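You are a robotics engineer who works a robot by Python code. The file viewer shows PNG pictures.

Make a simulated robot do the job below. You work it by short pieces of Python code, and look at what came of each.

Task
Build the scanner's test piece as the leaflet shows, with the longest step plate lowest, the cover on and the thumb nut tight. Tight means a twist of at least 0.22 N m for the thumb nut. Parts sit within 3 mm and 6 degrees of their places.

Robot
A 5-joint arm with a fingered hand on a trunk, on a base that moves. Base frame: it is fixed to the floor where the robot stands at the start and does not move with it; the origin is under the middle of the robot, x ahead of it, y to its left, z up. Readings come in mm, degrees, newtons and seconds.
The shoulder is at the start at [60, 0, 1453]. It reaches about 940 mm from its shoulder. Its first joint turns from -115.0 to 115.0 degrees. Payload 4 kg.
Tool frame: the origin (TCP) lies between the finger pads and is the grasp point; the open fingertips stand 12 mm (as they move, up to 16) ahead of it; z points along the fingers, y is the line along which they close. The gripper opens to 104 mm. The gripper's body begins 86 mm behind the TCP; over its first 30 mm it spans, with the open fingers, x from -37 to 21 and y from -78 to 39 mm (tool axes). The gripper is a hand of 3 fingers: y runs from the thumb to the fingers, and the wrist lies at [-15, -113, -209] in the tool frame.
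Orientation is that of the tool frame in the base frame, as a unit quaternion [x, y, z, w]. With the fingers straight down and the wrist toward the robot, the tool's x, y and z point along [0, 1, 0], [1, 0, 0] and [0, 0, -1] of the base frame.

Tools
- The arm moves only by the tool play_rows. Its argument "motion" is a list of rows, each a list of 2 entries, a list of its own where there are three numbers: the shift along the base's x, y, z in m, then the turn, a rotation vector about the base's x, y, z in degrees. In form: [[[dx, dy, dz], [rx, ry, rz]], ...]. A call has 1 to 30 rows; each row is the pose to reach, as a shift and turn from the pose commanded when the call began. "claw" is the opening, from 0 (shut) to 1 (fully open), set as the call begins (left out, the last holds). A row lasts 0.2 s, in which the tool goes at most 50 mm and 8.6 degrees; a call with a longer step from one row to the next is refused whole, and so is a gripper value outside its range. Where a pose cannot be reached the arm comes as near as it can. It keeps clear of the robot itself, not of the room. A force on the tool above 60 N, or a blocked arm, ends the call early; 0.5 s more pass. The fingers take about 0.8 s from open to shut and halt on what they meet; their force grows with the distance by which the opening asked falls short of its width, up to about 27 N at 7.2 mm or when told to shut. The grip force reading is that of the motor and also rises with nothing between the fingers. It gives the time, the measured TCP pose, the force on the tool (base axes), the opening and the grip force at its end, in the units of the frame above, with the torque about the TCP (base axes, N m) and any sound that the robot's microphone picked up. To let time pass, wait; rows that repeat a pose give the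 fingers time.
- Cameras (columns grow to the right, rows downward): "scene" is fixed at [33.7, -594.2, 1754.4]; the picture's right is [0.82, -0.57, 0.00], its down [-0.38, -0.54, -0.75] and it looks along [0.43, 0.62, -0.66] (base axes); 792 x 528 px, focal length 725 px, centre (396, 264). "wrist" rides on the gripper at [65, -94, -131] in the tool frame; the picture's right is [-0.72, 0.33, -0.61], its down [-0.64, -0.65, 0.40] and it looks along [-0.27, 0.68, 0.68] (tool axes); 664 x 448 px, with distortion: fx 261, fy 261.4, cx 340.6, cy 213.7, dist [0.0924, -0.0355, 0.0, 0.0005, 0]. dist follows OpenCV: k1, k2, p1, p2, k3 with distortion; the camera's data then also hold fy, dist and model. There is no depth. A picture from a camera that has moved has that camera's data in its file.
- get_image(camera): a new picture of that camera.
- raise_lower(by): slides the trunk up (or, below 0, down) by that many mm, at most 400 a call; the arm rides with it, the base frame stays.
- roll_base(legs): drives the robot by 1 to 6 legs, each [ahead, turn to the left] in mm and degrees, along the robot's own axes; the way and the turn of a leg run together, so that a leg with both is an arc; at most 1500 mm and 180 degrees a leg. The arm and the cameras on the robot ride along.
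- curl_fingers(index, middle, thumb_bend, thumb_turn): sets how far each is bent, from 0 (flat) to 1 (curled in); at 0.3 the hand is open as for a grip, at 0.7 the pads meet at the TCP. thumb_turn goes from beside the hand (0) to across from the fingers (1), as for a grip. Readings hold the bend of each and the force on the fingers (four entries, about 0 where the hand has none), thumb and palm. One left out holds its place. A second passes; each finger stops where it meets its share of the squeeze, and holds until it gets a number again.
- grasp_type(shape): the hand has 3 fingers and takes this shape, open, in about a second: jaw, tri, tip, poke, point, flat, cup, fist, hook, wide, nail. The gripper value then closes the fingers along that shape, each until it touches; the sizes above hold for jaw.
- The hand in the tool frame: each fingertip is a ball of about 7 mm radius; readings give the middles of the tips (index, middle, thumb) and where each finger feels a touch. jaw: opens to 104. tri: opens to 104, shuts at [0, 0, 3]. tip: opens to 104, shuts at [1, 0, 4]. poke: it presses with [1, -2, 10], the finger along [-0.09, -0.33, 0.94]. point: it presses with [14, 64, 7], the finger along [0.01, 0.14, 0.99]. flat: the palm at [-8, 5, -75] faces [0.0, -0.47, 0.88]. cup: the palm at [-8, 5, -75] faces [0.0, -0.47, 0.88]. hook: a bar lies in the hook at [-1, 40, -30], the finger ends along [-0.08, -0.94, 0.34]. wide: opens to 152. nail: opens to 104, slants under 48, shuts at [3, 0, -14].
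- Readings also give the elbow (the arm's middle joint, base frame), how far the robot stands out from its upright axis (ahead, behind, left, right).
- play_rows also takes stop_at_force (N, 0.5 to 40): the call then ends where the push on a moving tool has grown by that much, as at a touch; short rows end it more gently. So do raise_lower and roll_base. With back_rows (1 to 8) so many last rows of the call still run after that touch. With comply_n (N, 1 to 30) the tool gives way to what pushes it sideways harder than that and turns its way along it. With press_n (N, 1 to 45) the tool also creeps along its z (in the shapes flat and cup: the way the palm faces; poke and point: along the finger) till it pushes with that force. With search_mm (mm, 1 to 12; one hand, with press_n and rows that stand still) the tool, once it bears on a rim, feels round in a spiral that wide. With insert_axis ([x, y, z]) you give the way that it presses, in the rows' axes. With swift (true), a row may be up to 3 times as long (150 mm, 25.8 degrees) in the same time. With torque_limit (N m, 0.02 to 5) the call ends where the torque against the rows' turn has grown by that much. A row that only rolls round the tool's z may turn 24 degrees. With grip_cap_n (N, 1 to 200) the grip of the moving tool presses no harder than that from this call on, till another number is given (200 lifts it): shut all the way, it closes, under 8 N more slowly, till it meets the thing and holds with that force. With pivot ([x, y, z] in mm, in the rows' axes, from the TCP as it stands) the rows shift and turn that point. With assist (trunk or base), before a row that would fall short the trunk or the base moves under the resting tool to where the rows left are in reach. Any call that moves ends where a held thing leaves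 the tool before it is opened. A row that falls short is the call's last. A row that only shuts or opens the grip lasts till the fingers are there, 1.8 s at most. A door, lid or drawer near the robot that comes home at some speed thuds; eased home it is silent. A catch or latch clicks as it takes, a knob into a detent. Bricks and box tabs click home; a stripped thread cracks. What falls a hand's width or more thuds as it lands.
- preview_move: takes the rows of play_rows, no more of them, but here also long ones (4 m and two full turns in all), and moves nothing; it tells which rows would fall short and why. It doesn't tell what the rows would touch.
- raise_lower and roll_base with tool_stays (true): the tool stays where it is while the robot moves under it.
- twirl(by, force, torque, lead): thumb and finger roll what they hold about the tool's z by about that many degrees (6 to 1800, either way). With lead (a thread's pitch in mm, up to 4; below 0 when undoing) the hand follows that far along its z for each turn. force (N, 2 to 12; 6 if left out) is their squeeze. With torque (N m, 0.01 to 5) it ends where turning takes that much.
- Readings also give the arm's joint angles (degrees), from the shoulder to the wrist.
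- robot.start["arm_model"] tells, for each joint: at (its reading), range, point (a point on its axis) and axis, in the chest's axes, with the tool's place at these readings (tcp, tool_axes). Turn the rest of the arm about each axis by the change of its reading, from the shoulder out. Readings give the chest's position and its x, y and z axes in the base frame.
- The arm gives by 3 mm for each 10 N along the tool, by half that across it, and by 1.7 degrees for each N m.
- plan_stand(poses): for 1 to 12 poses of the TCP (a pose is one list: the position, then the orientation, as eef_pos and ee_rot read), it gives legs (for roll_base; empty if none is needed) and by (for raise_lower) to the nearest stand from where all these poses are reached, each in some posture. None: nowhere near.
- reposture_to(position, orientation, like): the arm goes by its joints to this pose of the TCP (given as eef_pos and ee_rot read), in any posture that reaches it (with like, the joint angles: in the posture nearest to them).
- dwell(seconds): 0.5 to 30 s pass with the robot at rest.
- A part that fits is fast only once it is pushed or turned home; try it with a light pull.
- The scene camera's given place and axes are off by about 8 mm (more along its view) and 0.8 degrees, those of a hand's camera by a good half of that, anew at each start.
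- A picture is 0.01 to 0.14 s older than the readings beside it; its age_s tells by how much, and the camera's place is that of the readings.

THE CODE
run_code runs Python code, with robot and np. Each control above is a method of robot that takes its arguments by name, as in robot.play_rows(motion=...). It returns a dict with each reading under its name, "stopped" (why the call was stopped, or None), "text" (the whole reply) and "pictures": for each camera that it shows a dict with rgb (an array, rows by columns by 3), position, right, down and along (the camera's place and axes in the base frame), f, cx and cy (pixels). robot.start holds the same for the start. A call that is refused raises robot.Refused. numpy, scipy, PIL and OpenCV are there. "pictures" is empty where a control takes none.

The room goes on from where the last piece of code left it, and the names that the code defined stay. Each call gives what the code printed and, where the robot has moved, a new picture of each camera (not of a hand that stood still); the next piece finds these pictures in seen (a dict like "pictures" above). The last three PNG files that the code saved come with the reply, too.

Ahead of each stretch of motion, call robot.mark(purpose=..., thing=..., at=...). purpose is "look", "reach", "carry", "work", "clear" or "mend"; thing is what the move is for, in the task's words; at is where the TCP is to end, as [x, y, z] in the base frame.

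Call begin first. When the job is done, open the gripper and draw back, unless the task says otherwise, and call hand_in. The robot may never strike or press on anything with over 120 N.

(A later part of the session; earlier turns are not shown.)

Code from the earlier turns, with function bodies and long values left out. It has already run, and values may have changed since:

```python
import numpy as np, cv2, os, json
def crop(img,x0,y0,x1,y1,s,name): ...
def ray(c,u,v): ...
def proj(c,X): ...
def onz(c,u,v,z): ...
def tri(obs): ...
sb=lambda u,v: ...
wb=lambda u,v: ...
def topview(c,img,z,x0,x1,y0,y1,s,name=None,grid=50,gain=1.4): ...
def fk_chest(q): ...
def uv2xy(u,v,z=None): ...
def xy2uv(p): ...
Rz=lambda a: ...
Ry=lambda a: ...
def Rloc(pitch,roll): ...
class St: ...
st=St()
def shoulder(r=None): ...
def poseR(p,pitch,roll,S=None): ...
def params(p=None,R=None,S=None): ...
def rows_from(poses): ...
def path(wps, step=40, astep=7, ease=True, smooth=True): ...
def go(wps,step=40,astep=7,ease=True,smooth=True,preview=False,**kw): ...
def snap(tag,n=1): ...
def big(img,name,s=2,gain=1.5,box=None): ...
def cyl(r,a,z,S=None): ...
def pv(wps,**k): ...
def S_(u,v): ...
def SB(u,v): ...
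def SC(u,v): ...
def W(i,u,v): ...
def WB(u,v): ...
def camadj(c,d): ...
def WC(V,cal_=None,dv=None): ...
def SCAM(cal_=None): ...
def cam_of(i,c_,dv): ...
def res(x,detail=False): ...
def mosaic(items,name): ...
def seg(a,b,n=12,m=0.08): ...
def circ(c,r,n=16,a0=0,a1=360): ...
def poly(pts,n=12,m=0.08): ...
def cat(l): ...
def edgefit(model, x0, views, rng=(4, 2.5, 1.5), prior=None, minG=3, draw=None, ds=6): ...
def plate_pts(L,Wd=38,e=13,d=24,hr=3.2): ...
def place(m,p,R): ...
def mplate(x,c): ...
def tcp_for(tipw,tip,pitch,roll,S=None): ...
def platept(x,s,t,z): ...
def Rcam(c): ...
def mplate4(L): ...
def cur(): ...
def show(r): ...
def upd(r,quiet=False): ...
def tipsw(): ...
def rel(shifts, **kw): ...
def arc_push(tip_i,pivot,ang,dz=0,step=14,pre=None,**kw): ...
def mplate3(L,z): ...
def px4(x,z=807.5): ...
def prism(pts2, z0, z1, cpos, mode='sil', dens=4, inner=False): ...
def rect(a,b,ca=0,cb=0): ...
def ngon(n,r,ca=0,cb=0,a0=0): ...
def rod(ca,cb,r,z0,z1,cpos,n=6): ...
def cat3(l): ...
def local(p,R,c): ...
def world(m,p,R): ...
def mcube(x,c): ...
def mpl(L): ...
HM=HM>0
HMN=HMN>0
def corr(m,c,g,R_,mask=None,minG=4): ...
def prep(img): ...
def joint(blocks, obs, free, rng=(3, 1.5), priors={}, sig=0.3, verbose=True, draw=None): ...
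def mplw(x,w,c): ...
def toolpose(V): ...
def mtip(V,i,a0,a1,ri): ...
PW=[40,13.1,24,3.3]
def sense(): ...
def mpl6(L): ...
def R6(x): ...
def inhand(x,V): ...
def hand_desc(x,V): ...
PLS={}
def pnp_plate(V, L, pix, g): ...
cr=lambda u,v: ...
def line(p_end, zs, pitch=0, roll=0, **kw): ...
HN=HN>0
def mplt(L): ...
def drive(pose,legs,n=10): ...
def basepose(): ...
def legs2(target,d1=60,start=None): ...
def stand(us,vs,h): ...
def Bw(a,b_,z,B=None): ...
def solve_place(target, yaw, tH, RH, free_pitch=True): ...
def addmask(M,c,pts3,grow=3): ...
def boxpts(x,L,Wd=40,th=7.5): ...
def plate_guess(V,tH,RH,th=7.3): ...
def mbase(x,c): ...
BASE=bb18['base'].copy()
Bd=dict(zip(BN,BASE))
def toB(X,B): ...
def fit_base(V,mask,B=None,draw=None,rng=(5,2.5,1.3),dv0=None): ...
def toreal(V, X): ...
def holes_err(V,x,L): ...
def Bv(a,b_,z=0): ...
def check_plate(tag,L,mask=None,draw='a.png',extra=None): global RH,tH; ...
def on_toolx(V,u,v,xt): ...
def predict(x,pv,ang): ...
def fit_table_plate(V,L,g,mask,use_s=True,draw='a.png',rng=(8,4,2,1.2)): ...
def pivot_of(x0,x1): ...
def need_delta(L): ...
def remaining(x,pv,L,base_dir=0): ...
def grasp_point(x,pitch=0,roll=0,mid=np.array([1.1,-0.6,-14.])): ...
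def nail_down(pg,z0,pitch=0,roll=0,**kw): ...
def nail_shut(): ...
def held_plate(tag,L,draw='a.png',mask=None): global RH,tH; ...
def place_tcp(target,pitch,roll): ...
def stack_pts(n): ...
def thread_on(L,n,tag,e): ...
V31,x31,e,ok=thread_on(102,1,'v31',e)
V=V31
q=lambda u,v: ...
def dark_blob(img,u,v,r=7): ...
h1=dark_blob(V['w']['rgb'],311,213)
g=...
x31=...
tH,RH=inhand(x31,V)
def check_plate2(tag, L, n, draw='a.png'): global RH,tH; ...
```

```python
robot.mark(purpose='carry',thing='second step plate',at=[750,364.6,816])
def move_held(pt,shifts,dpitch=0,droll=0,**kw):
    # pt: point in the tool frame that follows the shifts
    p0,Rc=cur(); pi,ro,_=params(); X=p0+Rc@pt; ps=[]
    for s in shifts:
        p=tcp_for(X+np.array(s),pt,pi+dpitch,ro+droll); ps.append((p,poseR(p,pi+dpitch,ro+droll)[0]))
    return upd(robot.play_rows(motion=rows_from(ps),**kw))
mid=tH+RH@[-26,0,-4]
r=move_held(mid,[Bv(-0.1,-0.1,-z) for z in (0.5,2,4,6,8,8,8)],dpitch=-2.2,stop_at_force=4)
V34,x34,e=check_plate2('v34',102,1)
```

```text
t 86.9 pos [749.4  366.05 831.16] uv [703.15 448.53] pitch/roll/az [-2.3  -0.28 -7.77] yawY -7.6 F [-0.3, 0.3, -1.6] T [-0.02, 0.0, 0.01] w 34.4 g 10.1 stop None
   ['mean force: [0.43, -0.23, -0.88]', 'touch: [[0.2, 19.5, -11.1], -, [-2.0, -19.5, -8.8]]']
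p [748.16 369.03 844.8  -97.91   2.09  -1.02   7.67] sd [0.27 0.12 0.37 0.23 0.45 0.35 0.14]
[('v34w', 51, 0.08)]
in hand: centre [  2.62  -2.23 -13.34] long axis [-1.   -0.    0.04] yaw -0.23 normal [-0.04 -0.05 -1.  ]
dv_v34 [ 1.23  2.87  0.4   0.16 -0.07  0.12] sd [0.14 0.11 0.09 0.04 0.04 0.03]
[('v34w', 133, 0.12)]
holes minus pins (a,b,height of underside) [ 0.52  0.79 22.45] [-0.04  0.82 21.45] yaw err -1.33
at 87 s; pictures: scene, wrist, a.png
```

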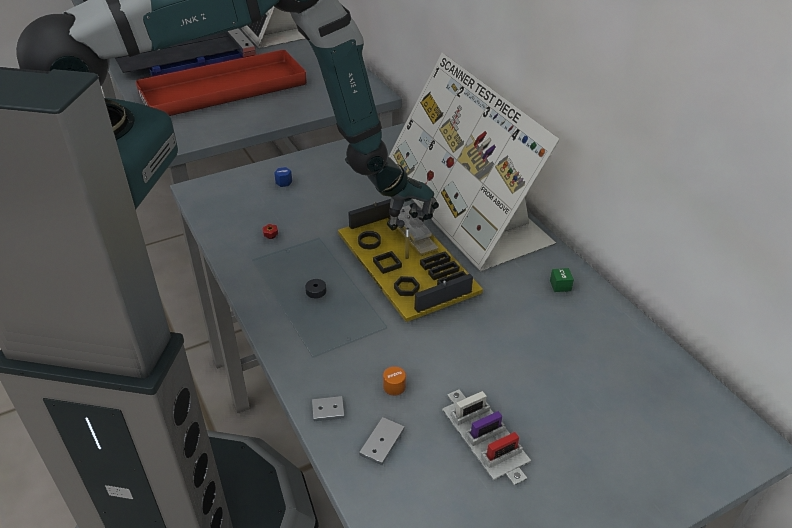

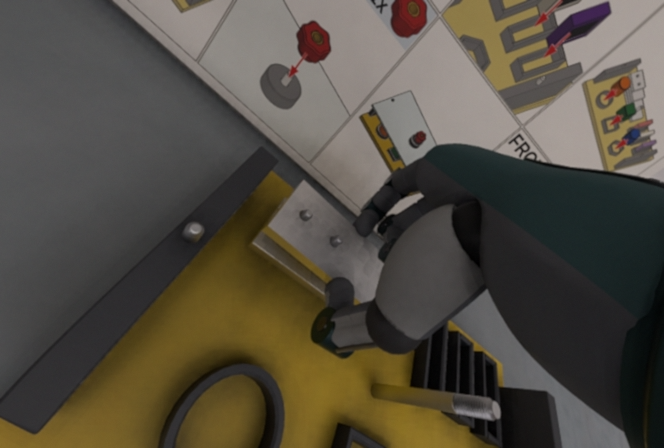

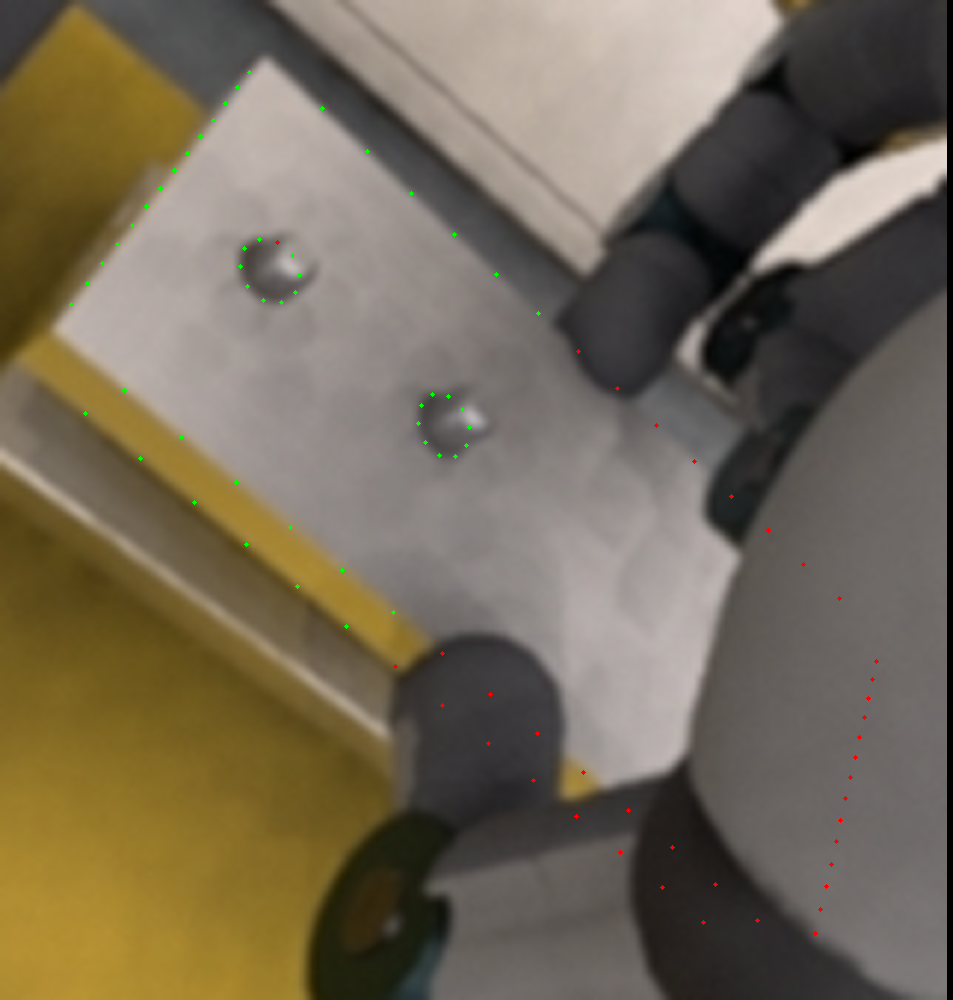

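```python
r=rel([Bv(0.1,0,-z) for z in (3,6,9,11.5,13,14.5,16,17.5)],stop_at_force=3.5)
V35,x35,e=check_plate2('v35',102,1)
```

```text
t 89.0 pos [749.17 365.24 816.99] uv [703.  447.7] pitch/roll/az [-2.22 -0.29 -7.94] yawY -7.6 F [-0.1, -0.3, -0.2] T [-0.01, 0.03, 0.02] w 34.7 g 9.8 stop stopped in row 8: the force on the tool changed by as much as was asked; the commanded pose now lies on the row's line, as far along as the tool got
   ['touch: [[0.7, 19.7, -10.4], -, [-2.0, -20.3, -9.3]]', "stopped in row 8: the force on the tool changed by as much as was asked; the commanded pose now lies on the row's line, as far along as the tool got"]
p [748.03 368.14 831.03 -98.19  -0.28  -0.32   7.63] sd [0.26 0.11 0.39 0.24 0.51 0.35 0.16]
[('v35w', 45, 0.1)]
in hand: centre [  2.66  -2.22 -13.85] long axis [-1.   -0.01 -0.  ] yaw -0.56 normal [ 0.   -0.04 -1.  ]
dv_v35 [ 0.67  1.62 -0.4   0.1   0.01 -0.11] sd [0.15 0.1  0.1  0.04 0.04 0.03]
[('v35w', 123, 0.18)]
holes minus pins (a,b,height of underside) [0.68 0.66 7.8 ] [0.04 0.67 7.91] yaw err -1.53
at 89 s; pictures: scene, wrist, a.png
```

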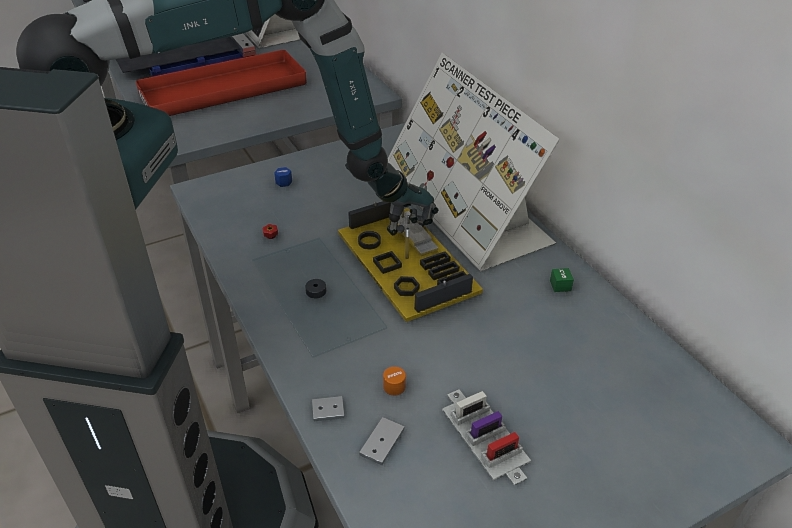

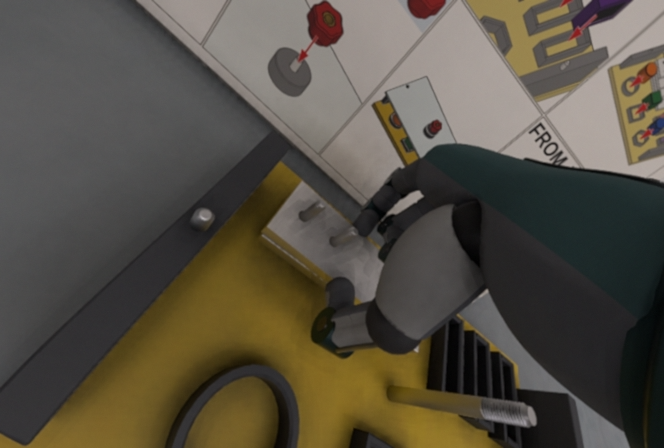

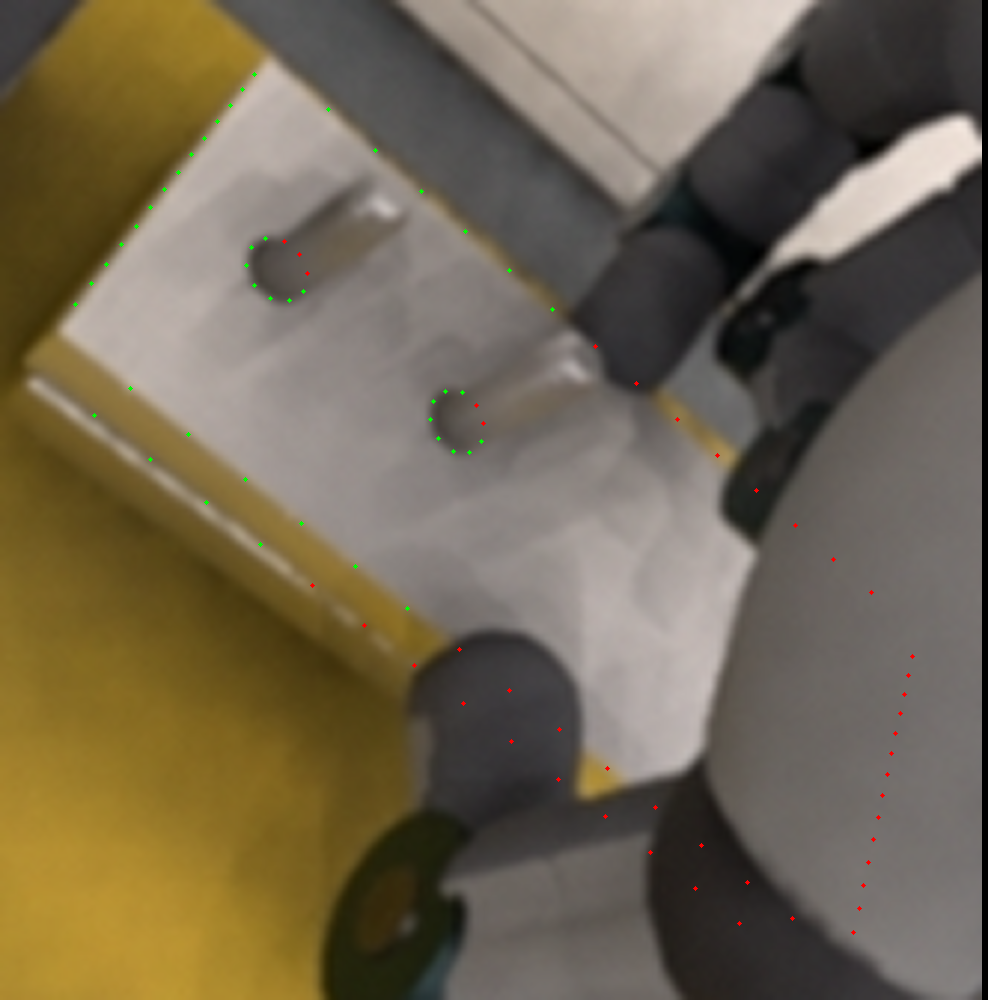

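```python
robot.mark(purpose='clear',thing='second step plate',at=[745,362,890])
r=rel([[0,0,0],[0,0,0.5],[0,0,6],[0,0,22],[0,0,46],[-5,-3,72]],claw=0.46)
V36=snap('v36',1); big(V36['w']['rgb'],'a.png',4,box=(180,150,430,370))
tipT=np.array([0.3,-45,2.5])
pS=tcp_for(platept(PLS[3],29,33,822),tipT,12,0); print(pS)
robot.mark(purpose='reach',thing='third step plate',at=[float(pS[0]),float(pS[1]),821])
w=[([715,325,922],2,0),([590,150,915],7,0),(pS+[22,25,45],11,0),(pS,12,0)]
print(pv(w))
r=go(w,claw=0.72); print(r['joint angles'],tipsw())
V37=snap('v37',2); x37=fit_table_plate(V37,76,PLS[3],HM,use_s=False,rng=(6,3,1.2),draw='b.png')
print('thumb in plate',Rz(-x37[3])[:2,:2]@(tipsw()[2][:2]-x37[:2]))
```

```text
t 90.8 pos [746.26 361.44 891.28] uv [700.55 443.6 ] pitch/roll/az [-2.51 -0.57 -8.32] yawY -7.8 F [-0.5, 0.7, -0.6] T [-0.01, -0.01, 0.01] w 48.2 g 0.0 stop None
[438.37 -22.78 833.8 ]
every row is in reach
t 94.2 pos [433.56 -20.99 832.47] uv [433.15  28.22] pitch/roll/az [ 12.16  -0.32 -63.97] yawY -63.5 F [0.1, 0.8, 0.2] T [-0.03, -0.02, -0.01] w 75.3 g 0.0 stop None
[108.9, 76.2, 0.0, 107.6, 0.0, -52.9, -0.1] [[451.94 -60.62 838.71]
 [419.07 -12.4  877.71]
 [414.75  18.81 820.22]]
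p [408.49 -24.3  808.92  27.78   0.     0.  ] sd [0.06 0.3  0.29 0.17]
[('v37w', 28, 0.02)]
thumb in plate [25.63 35.22]
at 94 s; pictures: scene, wrist, a.png, b.png
```

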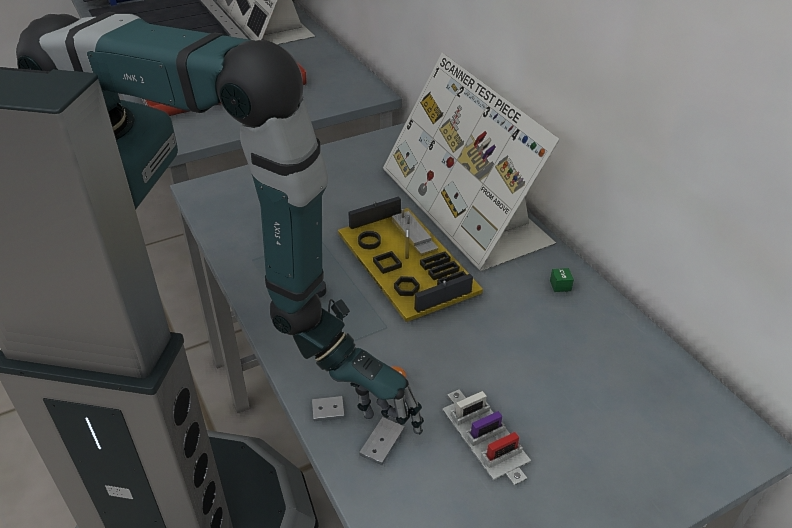

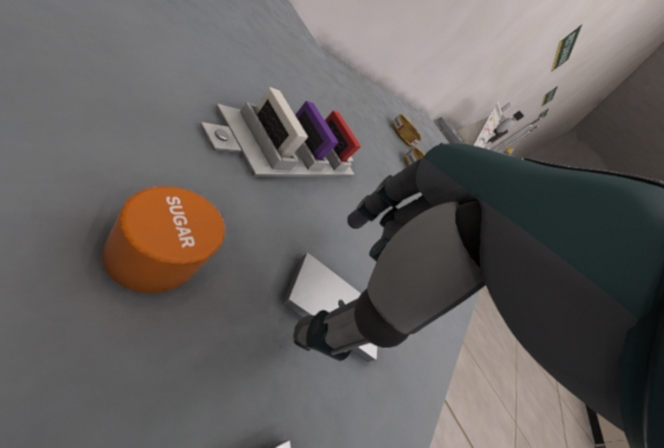

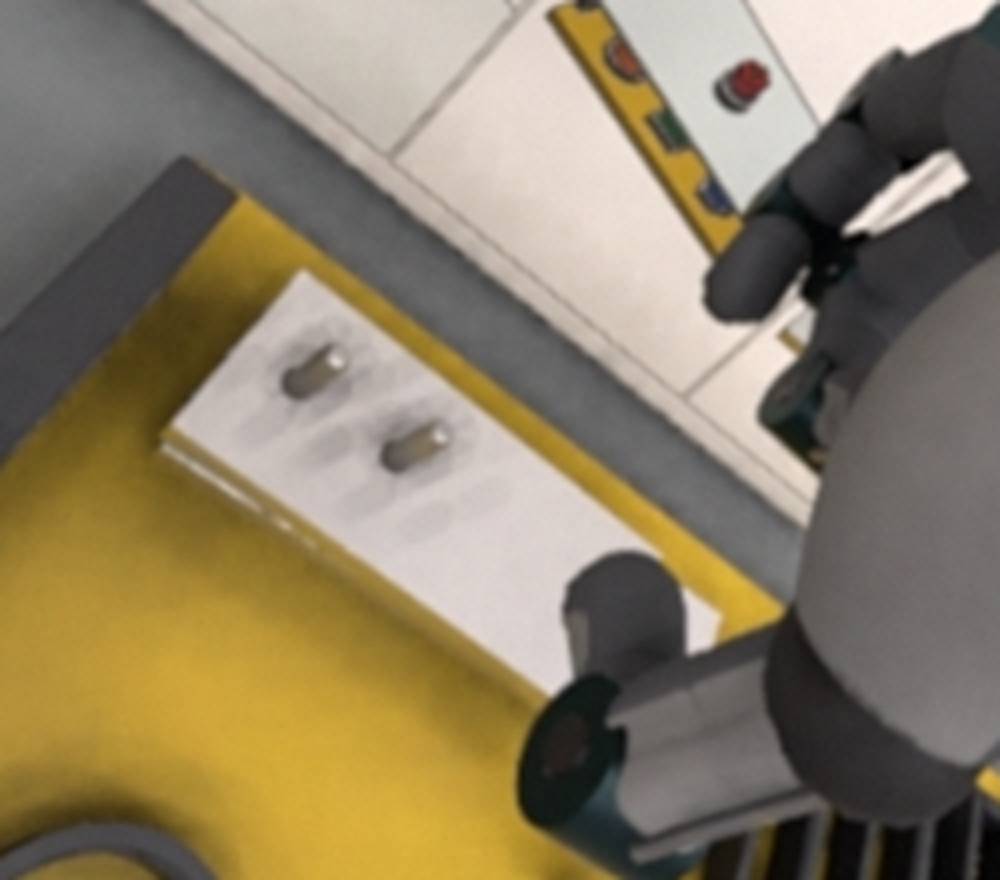

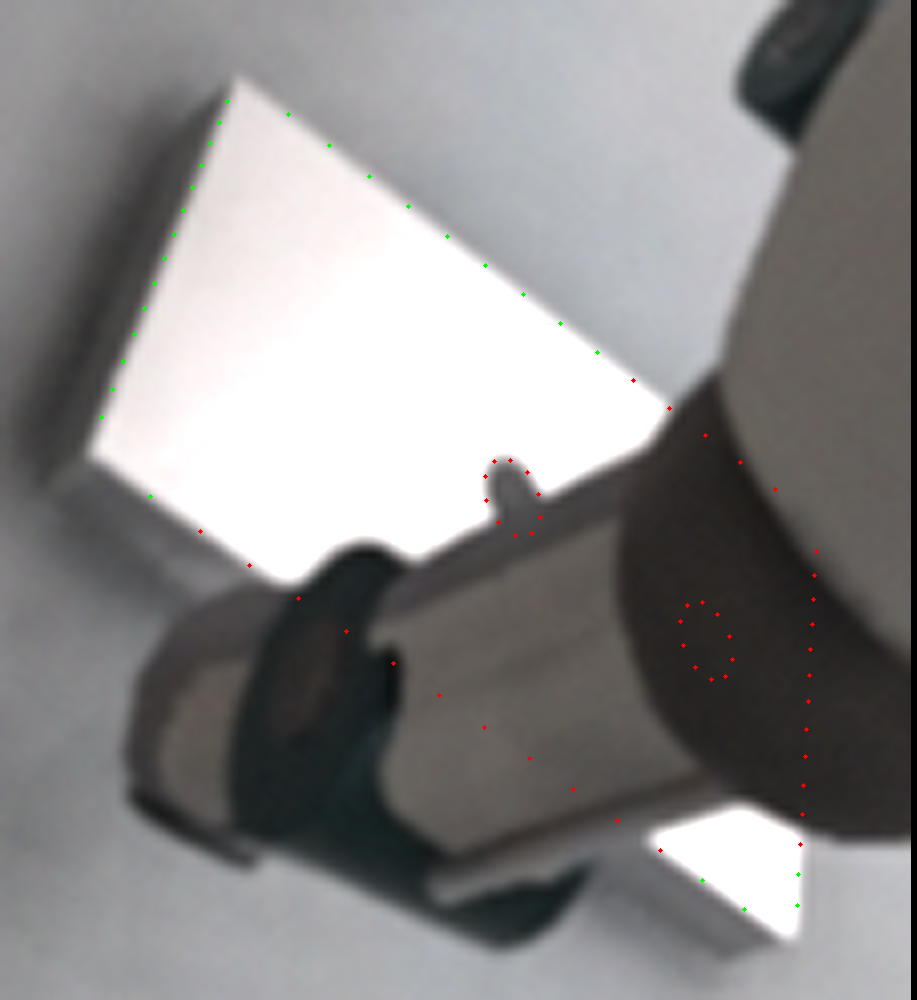

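```python
r=upd(robot.roll_base(legs=[[0,-13]],tool_stays=True)); print(r['joint angles'],basepose(),xy2uv(shoulder()))
V38=snap('v38',2); x38=fit_table_plate(V38,76,x37,HM,use_s=False,rng=(6,3,1.2),draw=None)
def thumb_down(tgt):
    tip=np.array(st.r['fingertips'][2]); z0=tipsw()[2][2]; ps=[]
    for z in [z for z in (z0-4,z0-9) if z>815]+[814,812.5,811.2,809.9,808.6,807.3,806]:
        p=tcp_for(np.r_[tgt[:2],z],tip,12,0); ps.append((p,poseR(p,12,0)[0]))
    r=upd(robot.play_rows(motion=rows_from(ps),stop_at_force=2.5)); print(tipsw()[2]); return r
print('thumb in plate',Rz(-x38[3])[:2,:2]@(tipsw()[2][:2]-x38[:2]))
r=thumb_down(platept(x38,29,33,0))
print('thumb in plate',Rz(-x38[3])[:2,:2]@(tipsw()[2][:2]-x38[:2]))
```

```text
t 97.1 pos [433.06 -22.04 832.2 ] uv [432.77  27.13] pitch/roll/az [ 11.99  -0.46 -64.44] yawY -63.9 F [0.8, 0.2, 0.5] T [-0.02, -0.06, 0.02] w 75.3 g 0.1 stop None
[96.1, 76.2, 0.0, 109.6, 0.0, -54.8, -0.2] [155.15 383.2   32.13] [157.21 436.51]
p [407.85 -24.56 808.79  27.87   0.     0.  ] sd [0.07 0.28 0.27 0.17]
[('v38w', 29, 0.04)]
thumb in plate [25.68 34.44]
t 99.3 pos [436.5  -22.19 821.3 ] uv [436.21  27.37] pitch/roll/az [ 11.94  -0.08 -64.06] yawY -63.9 F [0.2, -0.1, 2.0] T [0.05, 0.02, -0.04] w 78.7 g 0.0 stop stopped in row 8: the force on the tool changed by as much as was asked; the commanded pose now lies on the row's line, as far along as the tool got
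   ['touch: [-, -, [3.7, -50.1, 11.0]]', "stopped in row 8: the force on the tool changed by as much as was asked; the commanded pose now lies on the row's line, as far along as the tool got"]
[417.66  16.66 807.98]
thumb in plate [27.94 31.85]
at 99 s; pictures: scene, wrist
```

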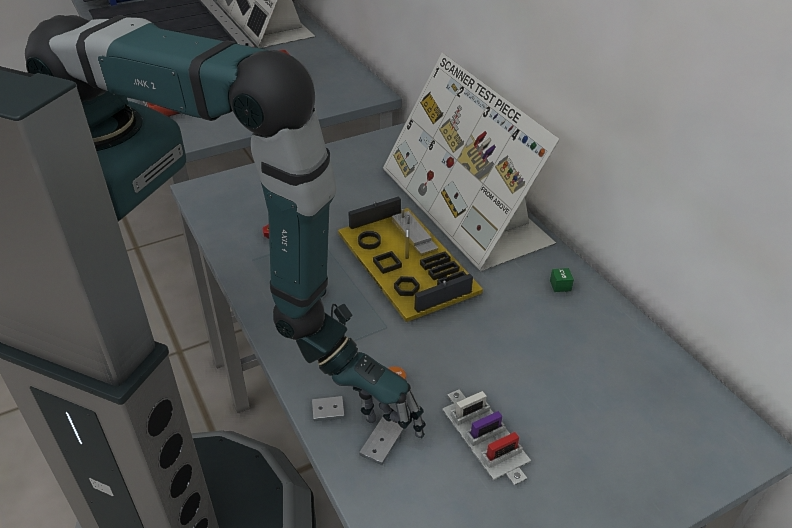

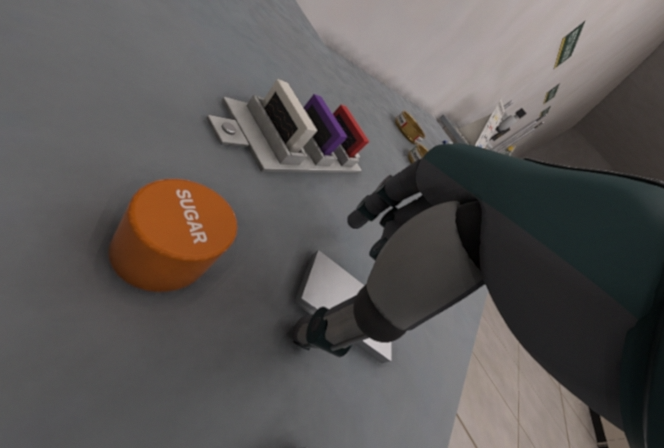

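```python
robot.mark(purpose='work',thing='third step plate',at=[385,-120,823])
pv3=platept(x38,-21,-4,0)
r=arc_push(2,pv3,-85,dz=2.4,pre=Rz(x38[3])@[0,-4,0],step=13)
V39=snap('v39',2)
def fit_search(V,L,x,pv,ang,mask,use_s=False,draw='a.png'):
    best=None; c=WC(V); g_=prep(V['w']['rgb']); cs_=SCAM(); gs=prep(V['s']['rgb']); rs=np.random.default_rng(0)
    for i in range(250):
        g=predict(x,pv,ang+rs.normal(0,5)*(i>0)); g[:2]+=rs.normal(0,4,2)*(i>0)
        sc=corr(mpl6(L)(g,c),c,g_,2.5,mask,8)[2].sum()+0.7*corr(mpl6(L)(g,cs_),cs_,gs,1.5,None,10)[2].sum()
        if best is None or sc>best[0]: best=(sc,g)
    return fit_table_plate(V,L,best[1],mask,use_s,draw,rng=(5,2.5,1.2))
x39=fit_search(V39,76,x38,pv3,-85,HM,True); print(pivot_of(x38,x39),'thumb in plate',Rz(-x39[3])[:2,:2]@(tipsw()[2][:2]-x39[:2]),tipsw()[2])
```

```text
t 102.2 pos [ 462.85 -100.34  821.96] uv [471.23 -47.3 ] pitch/roll/az [ 11.79  -0.04 -65.08] yawY -64.9 F [-0.3, 0.4, 1.8] T [0.0, -0.01, 0.01] w 76.7 g 0.1 stop None
p [407.09 -60.02 807.66 -48.35   0.     0.  ] sd [0.08 0.08 0.08 0.22]
[('v39w', 18, 0.15), ('v39s', 76, 0.11)]
[-28.38  -4.5 ] thumb in plate [24.87 27.17] [443.91 -60.54 809.91]
at 102 s; pictures: scene, wrist, a.png
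```

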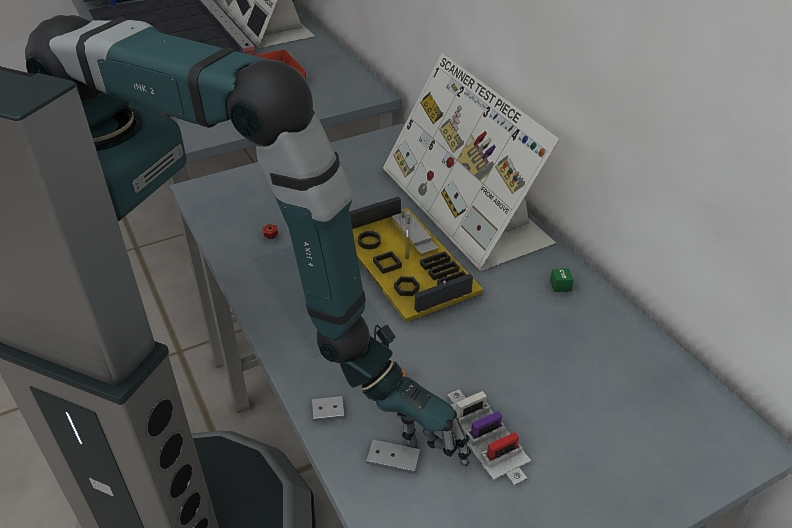

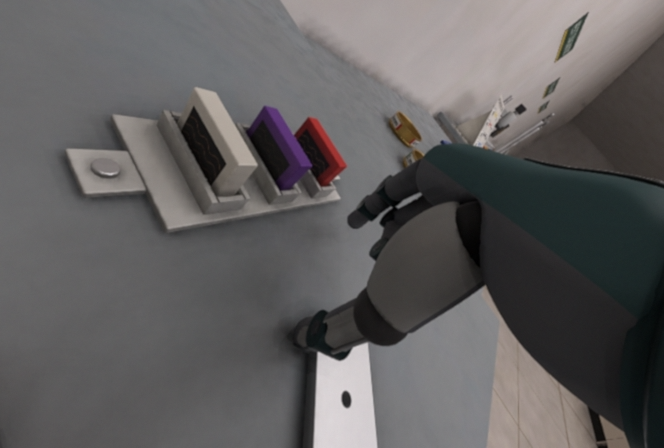

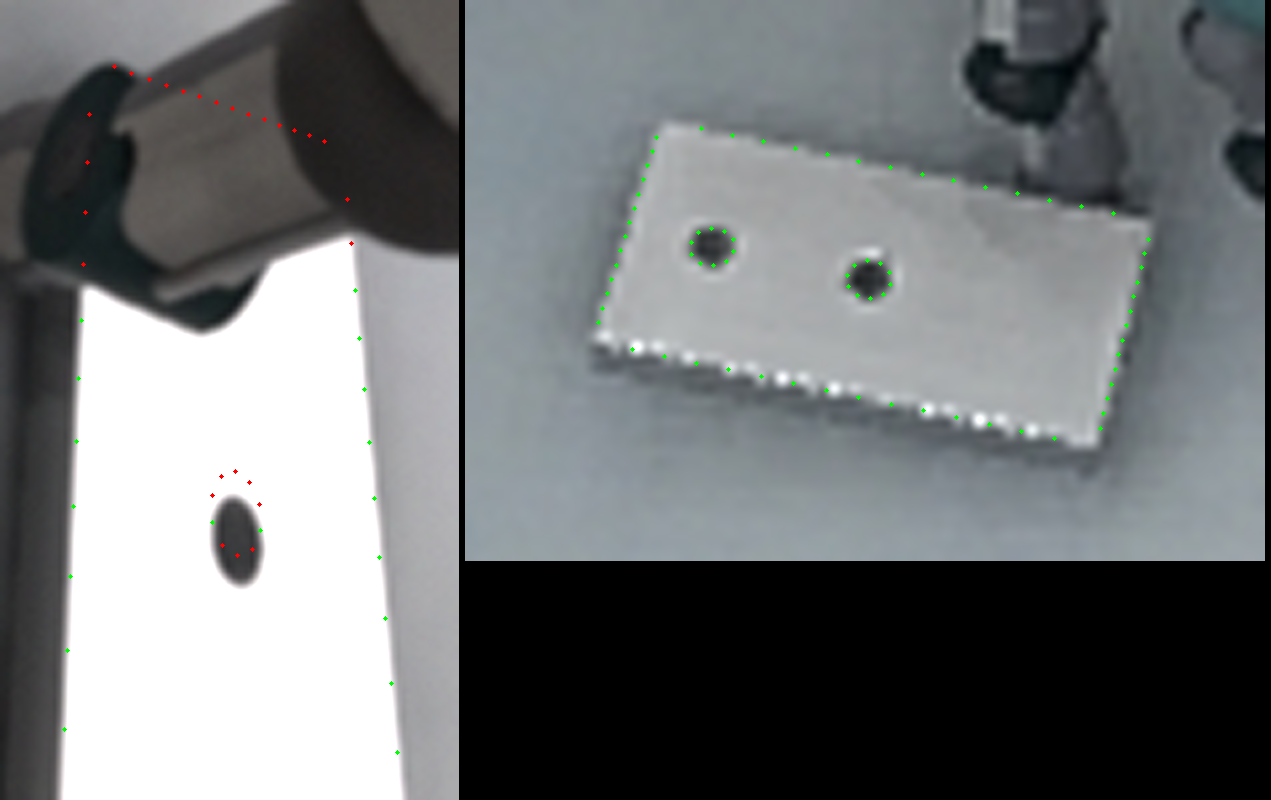

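```python
pv3=platept(x39,-28,-4.5,0)
r=arc_push(2,pv3,-85,dz=0.8,step=13)
V40=snap('v40',2)
x40=fit_search(V40,76,x39,pv3,-83,HM,True); pvl=pivot_of(x39,x40); print(pvl,'thumb in plate',Rz(-x40[3])[:2,:2]@(tipsw()[2][:2]-x40[:2]),tipsw()[2])
print(need_delta(76),remaining(x40,platept(x40,*pvl,0),76))
```

```text
t 104.4 pos [ 385.96 -145.41  824.16] uv [ 399.94 -100.79] pitch/roll/az [ 12.02   0.27 -73.71] yawY -73.9 F [0.3, -0.8, 0.3] T [0.01, 0.0, 0.01] w 76.7 g 0.0 stop None
p [ 369.21  -63.86  807.15 -132.14    0.      0.  ] sd [0.05 0.06 0.11 0.11]
[('v40w', 50, 0.31), ('v40s', 48, 0.28)]
[-28.35  -3.  ] thumb in plate [26.33 29.55] [ 373.46 -103.21  811.92]
-1.0535679240606806 (np.float64(-32.442346195319374), array([ 359.48,  -51.26,  807.15, -164.59,    0.  ,    0.  ]))
at 104 s; pictures: scene, wrist, a.png
```

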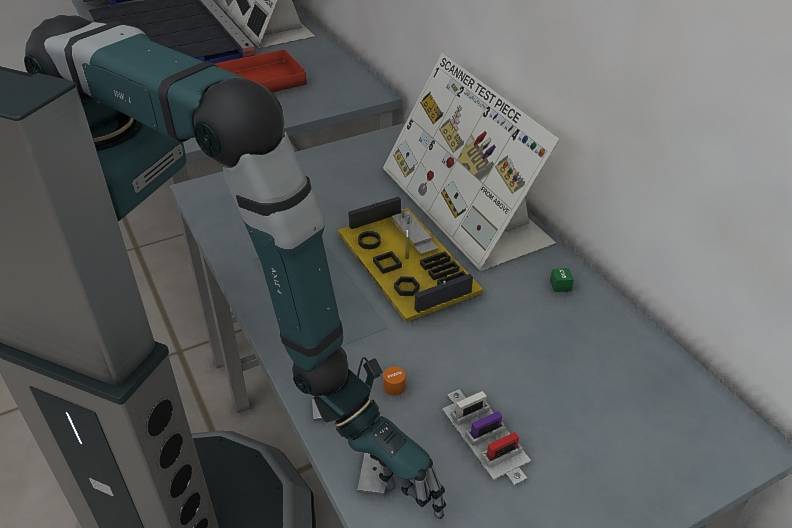

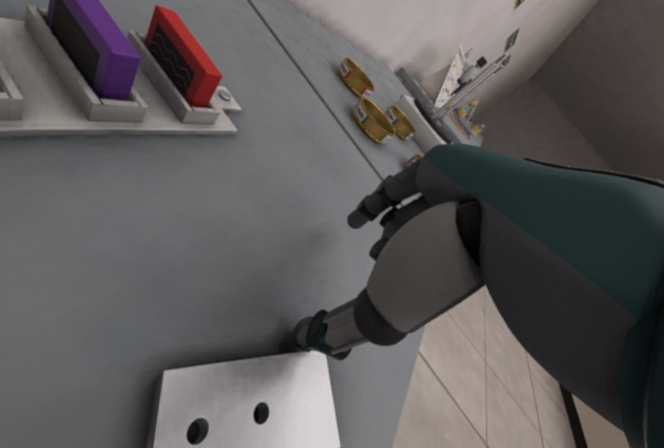

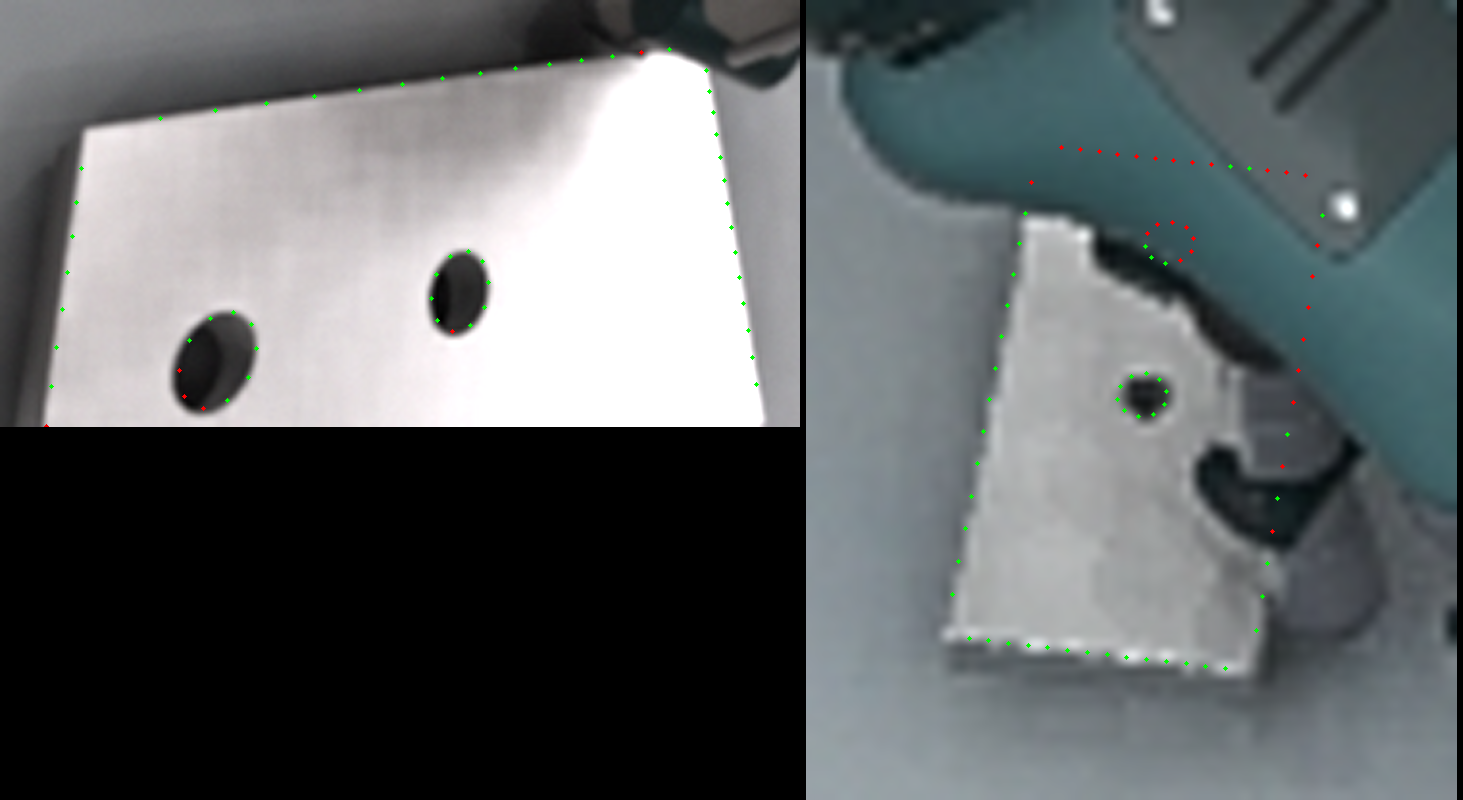

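```python
pv3=platept(x40,*pvl,0)
r=arc_push(2,pv3,-31.5,step=11)
V41=snap('v41',2)
x41=fit_table_plate(V41,76,predict(x40,pv3,-31.5),HM,use_s=False,rng=(7,3,1.2)); print(remaining(x41,platept(x41,*pvl,0),76),tipsw()[2])
```

```text
t 105.9 pos [ 351.69 -130.65  824.02] uv [364.22 -90.  ] pitch/roll/az [ 12.13  -0.47 -76.58] yawY -76.1 F [0.0, 0.2, 0.0] T [0.03, 0.01, 0.0] w 76.6 g 0.0 stop None
   ['touch: [-, -, [1.2, -52.8, 6.2]]']
p [ 360.78  -52.4   807.8  -164.33    0.      0.  ] sd [0.03 0.04 0.08 0.07]
[('v41w', 71, 0.18)]
(np.float64(-0.14693925856016676), array([ 360.75,  -52.34,  807.8 , -164.48,    0.  ,    0.  ])) [340.81 -88.75 811.75]
at 106 s; pictures: scene, wrist, a.png
```

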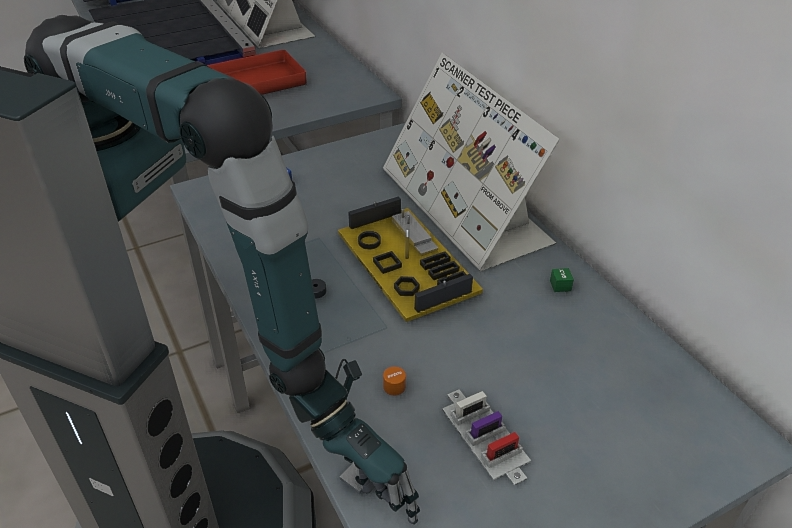

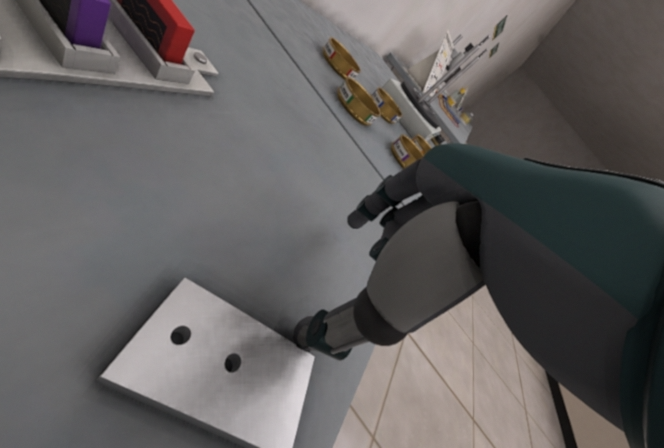

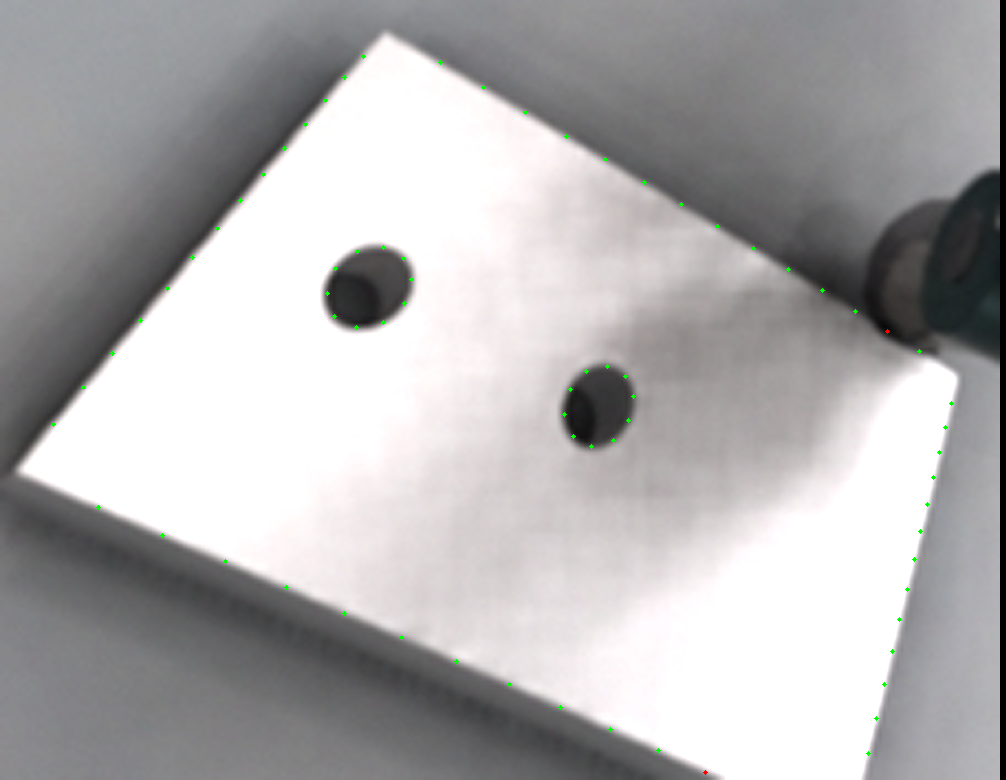

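```python
gp=lambda x,s:grasp_point(platept(x,s,0,0))
pg=gp(x41,-4); robot.mark(purpose='reach',thing='third step plate',at=list(map(float,pg)))
p0,R_=cur(); fwd=R_[:,1]*[1,1,0]
r=go([(p0+fwd*2+[0,0,13],11,0),(np.r_[(p0[:2]+pg[:2])/2,838],5,0),(np.r_[pg[:2],828],0,0)],step=24,astep=5)
V42=snap('v42',2); x42=fit_table_plate(V42,76,x41,HM,use_s=False,rng=(5,2,1.2),draw=None)
pg=gp(x42,-4); print(pg)
r=nail_down(pg,cur()[0][2],claw=0.46); print(tipsw())
V43=snap('v43',1); x43=fit_table_plate(V43,76,x42,HMN,use_s=False,rng=(5,2,1.2)); hand_desc(x43,V43)
```

```text
t 107.7 pos [364.28 -50.14 827.27] uv [367.61  -8.58] pitch/roll/az [  0.23   0.37 -73.07] yawY -73.3 F [0.9, -0.3, 0.3] T [0.0, -0.02, -0.01] w 76.6 g 0.1 stop None
p [ 360.39  -51.82  808.92 -165.12    0.      0.  ] sd [0.05 0.23 0.31 0.16]
[('v42w', 55, 0.09)]
[363.38 -51.68 793.7 ]
t 109.9 pos [363.6  -53.11 799.8 ] uv [367.28 -11.61] pitch/roll/az [ -0.47  -0.37 -73.18] yawY -72.8 F [0.4, 0.6, 0.0] T [0.01, 0.0, -0.03] w 47.1 g 0.0 stop stopped in row 7: the force on the tool changed by as much as was asked; the commanded pose now lies on the row's line, as far along as the tool got
   ["stopped in row 7: the force on the tool changed by as much as was asked; the commanded pose now lies on the row's line, as far along as the tool got"]
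[[373.46 -82.83 812.94]
 [353.72 -52.07 847.05]
 [353.73 -23.85 815.35]]
p [ 360.57  -51.32  808.93 -165.2     0.      0.  ] sd [0.05 0.22 0.26 0.19]
[('v43w', 48, 0.08)]
in hand: centre [-1.7  -1.3  -9.79] long axis [-1.   -0.04  0.  ] yaw -2.45 normal [-0.   -0.01 -1.  ]
at 110 s; pictures: scene, wrist, a.png
```

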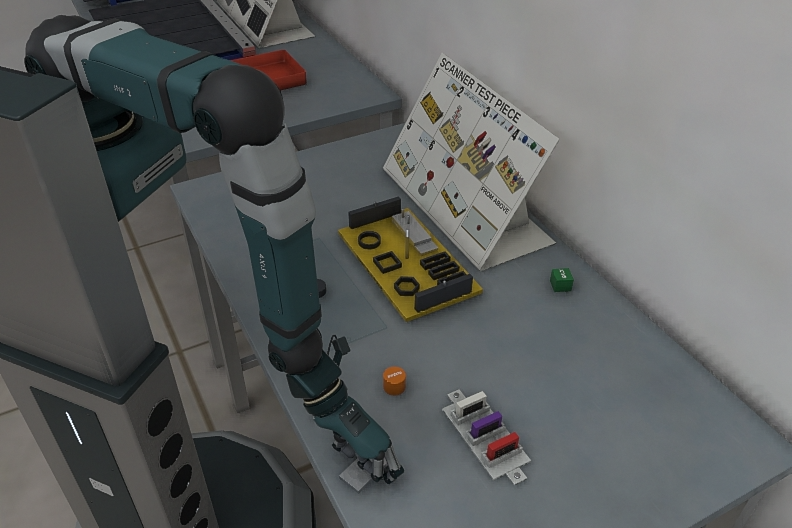

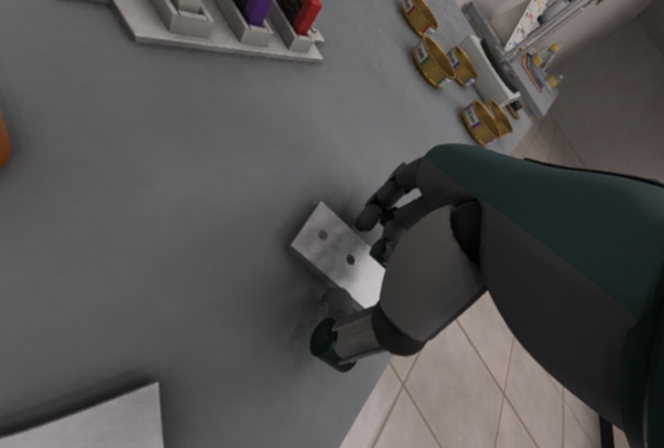

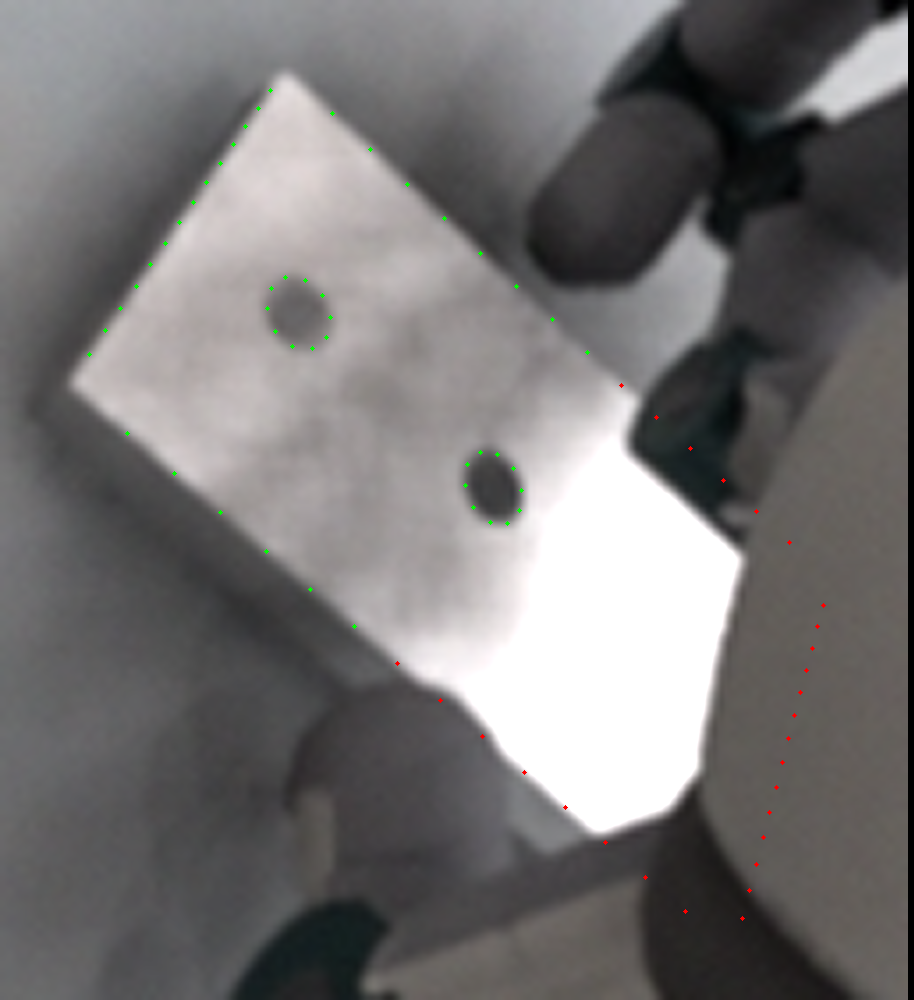

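```python
r=line(pg+[0,-0.3,0],[797.5,795.8,794.4,793,791.6,790.2,788.8],stop_at_force=2.5); print(tipsw())
assert tipsw()[:,2][[0,2]].mean()<810.5
r=nail_shut()
V44=snap('v44',1); x44=fit_table_plate(V44,76,x43,HN,use_s=False,rng=(5,2,1.2),draw=None); tH,RH=inhand(x44,V44); hand_desc(x44,V44)
pT=place_tcp(Bw(Bd['pa'],Bd['pb']+PW[1]-38,866),0,0)
robot.mark(purpose='carry',thing='third step plate',at=[float(pT[0]),float(pT[1]),824])
r=rel([[0,0,z] for z in (4,12,22)]); print(r['finger forces'],r['fingertips'])
V45,x45=held_plate('v45',76)
print(solve_place(Bw(Bd['pa'],Bd['pb']+PW[1]-38,864),BASE[3]-90,tH,RH))
```

```text
t 111.6 pos [363.53 -51.83 793.73] uv [367.06 -10.35] pitch/roll/az [ -0.12   0.15 -73.18] yawY -73.2 F [-0.1, 0.9, 0.5] T [0.02, -0.04, 0.02] w 47.4 g 0.0 stop stopped in row 6: the force on the tool changed by as much as was asked; the commanded pose now lies on the row's line, as far along as the tool got
   ['touch: [-, -, [-2.8, -27.4, -6.2]]', "stopped in row 6: the force on the tool changed by as much as was asked; the commanded pose now lies on the row's line, as far along as the tool got"]
[[373.07 -81.57 807.07]
 [353.33 -50.52 840.9 ]
 [354.22 -20.51 808.3 ]]
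t 113.4 pos [363.76 -51.4  793.18] uv [367.24  -9.89] pitch/roll/az [ -0.02   0.28 -73.13] yawY -73.3 F [-1.2, -0.5, 4.1] T [-0.06, -0.02, 0.04] w 35.7 g 9.8 stop None
   ['mean force: [-1.22, 0.63, 3.34]', 'touch: [[0.6, 20.5, -10.8], -, [-1.5, -20.0, -11.1]]']
[12.1, 0.0, 0.0, 0.0, 11.0, 0.0] [[2.1, 24.2, -14.3], [-9.5, -3.0, -56.8], [1.2, -25.4, -15.1]]
p [ 360.39  -48.73  808.59 -164.24    0.      0.  ] sd [0.05 0.23 0.27 0.19]
[('v44w', 43, 0.09)]
in hand: centre [ -1.56  -2.45 -15.96] long axis [-1.   -0.02 -0.01] yaw -0.93 normal [ 0.01  0.   -1.  ]
t 114.4 pos [364.45 -53.66 814.73] uv [368.18 -12.06] pitch/roll/az [ -0.13   0.23 -73.17] yawY -73.2 F [0.3, -0.9, -0.4] T [-0.01, 0.02, -0.01] w 35.2 g 9.3 stop None
   ['touch: [[1.2, 20.5, -13.1], -, [0.4, -19.9, -11.3]]']
[9.5, 0.1, 0.0, 0.0, 9.7, 0.0] [[2.1, 24.2, -14.3], [-9.9, -1.5, -59.7], [1.8, -25.1, -15.2]]
p [ 361.77  -51.62  829.84 -164.84    0.09    0.78    7.58] sd [0.07 0.32 0.34 0.24 0.42 0.4  0.16]
[('v45w', 47, 0.1)]
in hand: centre [ -1.57  -2.07 -15.3 ] long axis [-1.   -0.03 -0.02] yaw -1.59 normal [ 0.02  0.   -1.  ]
(array([751.04, 380.44, 848.7 ]), np.float64(0.2099605706085417), np.float64(-0.43983730314098196), np.float64(1.2973496971664213))
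at 114 s; pictures: scene, wrist, a.png
```

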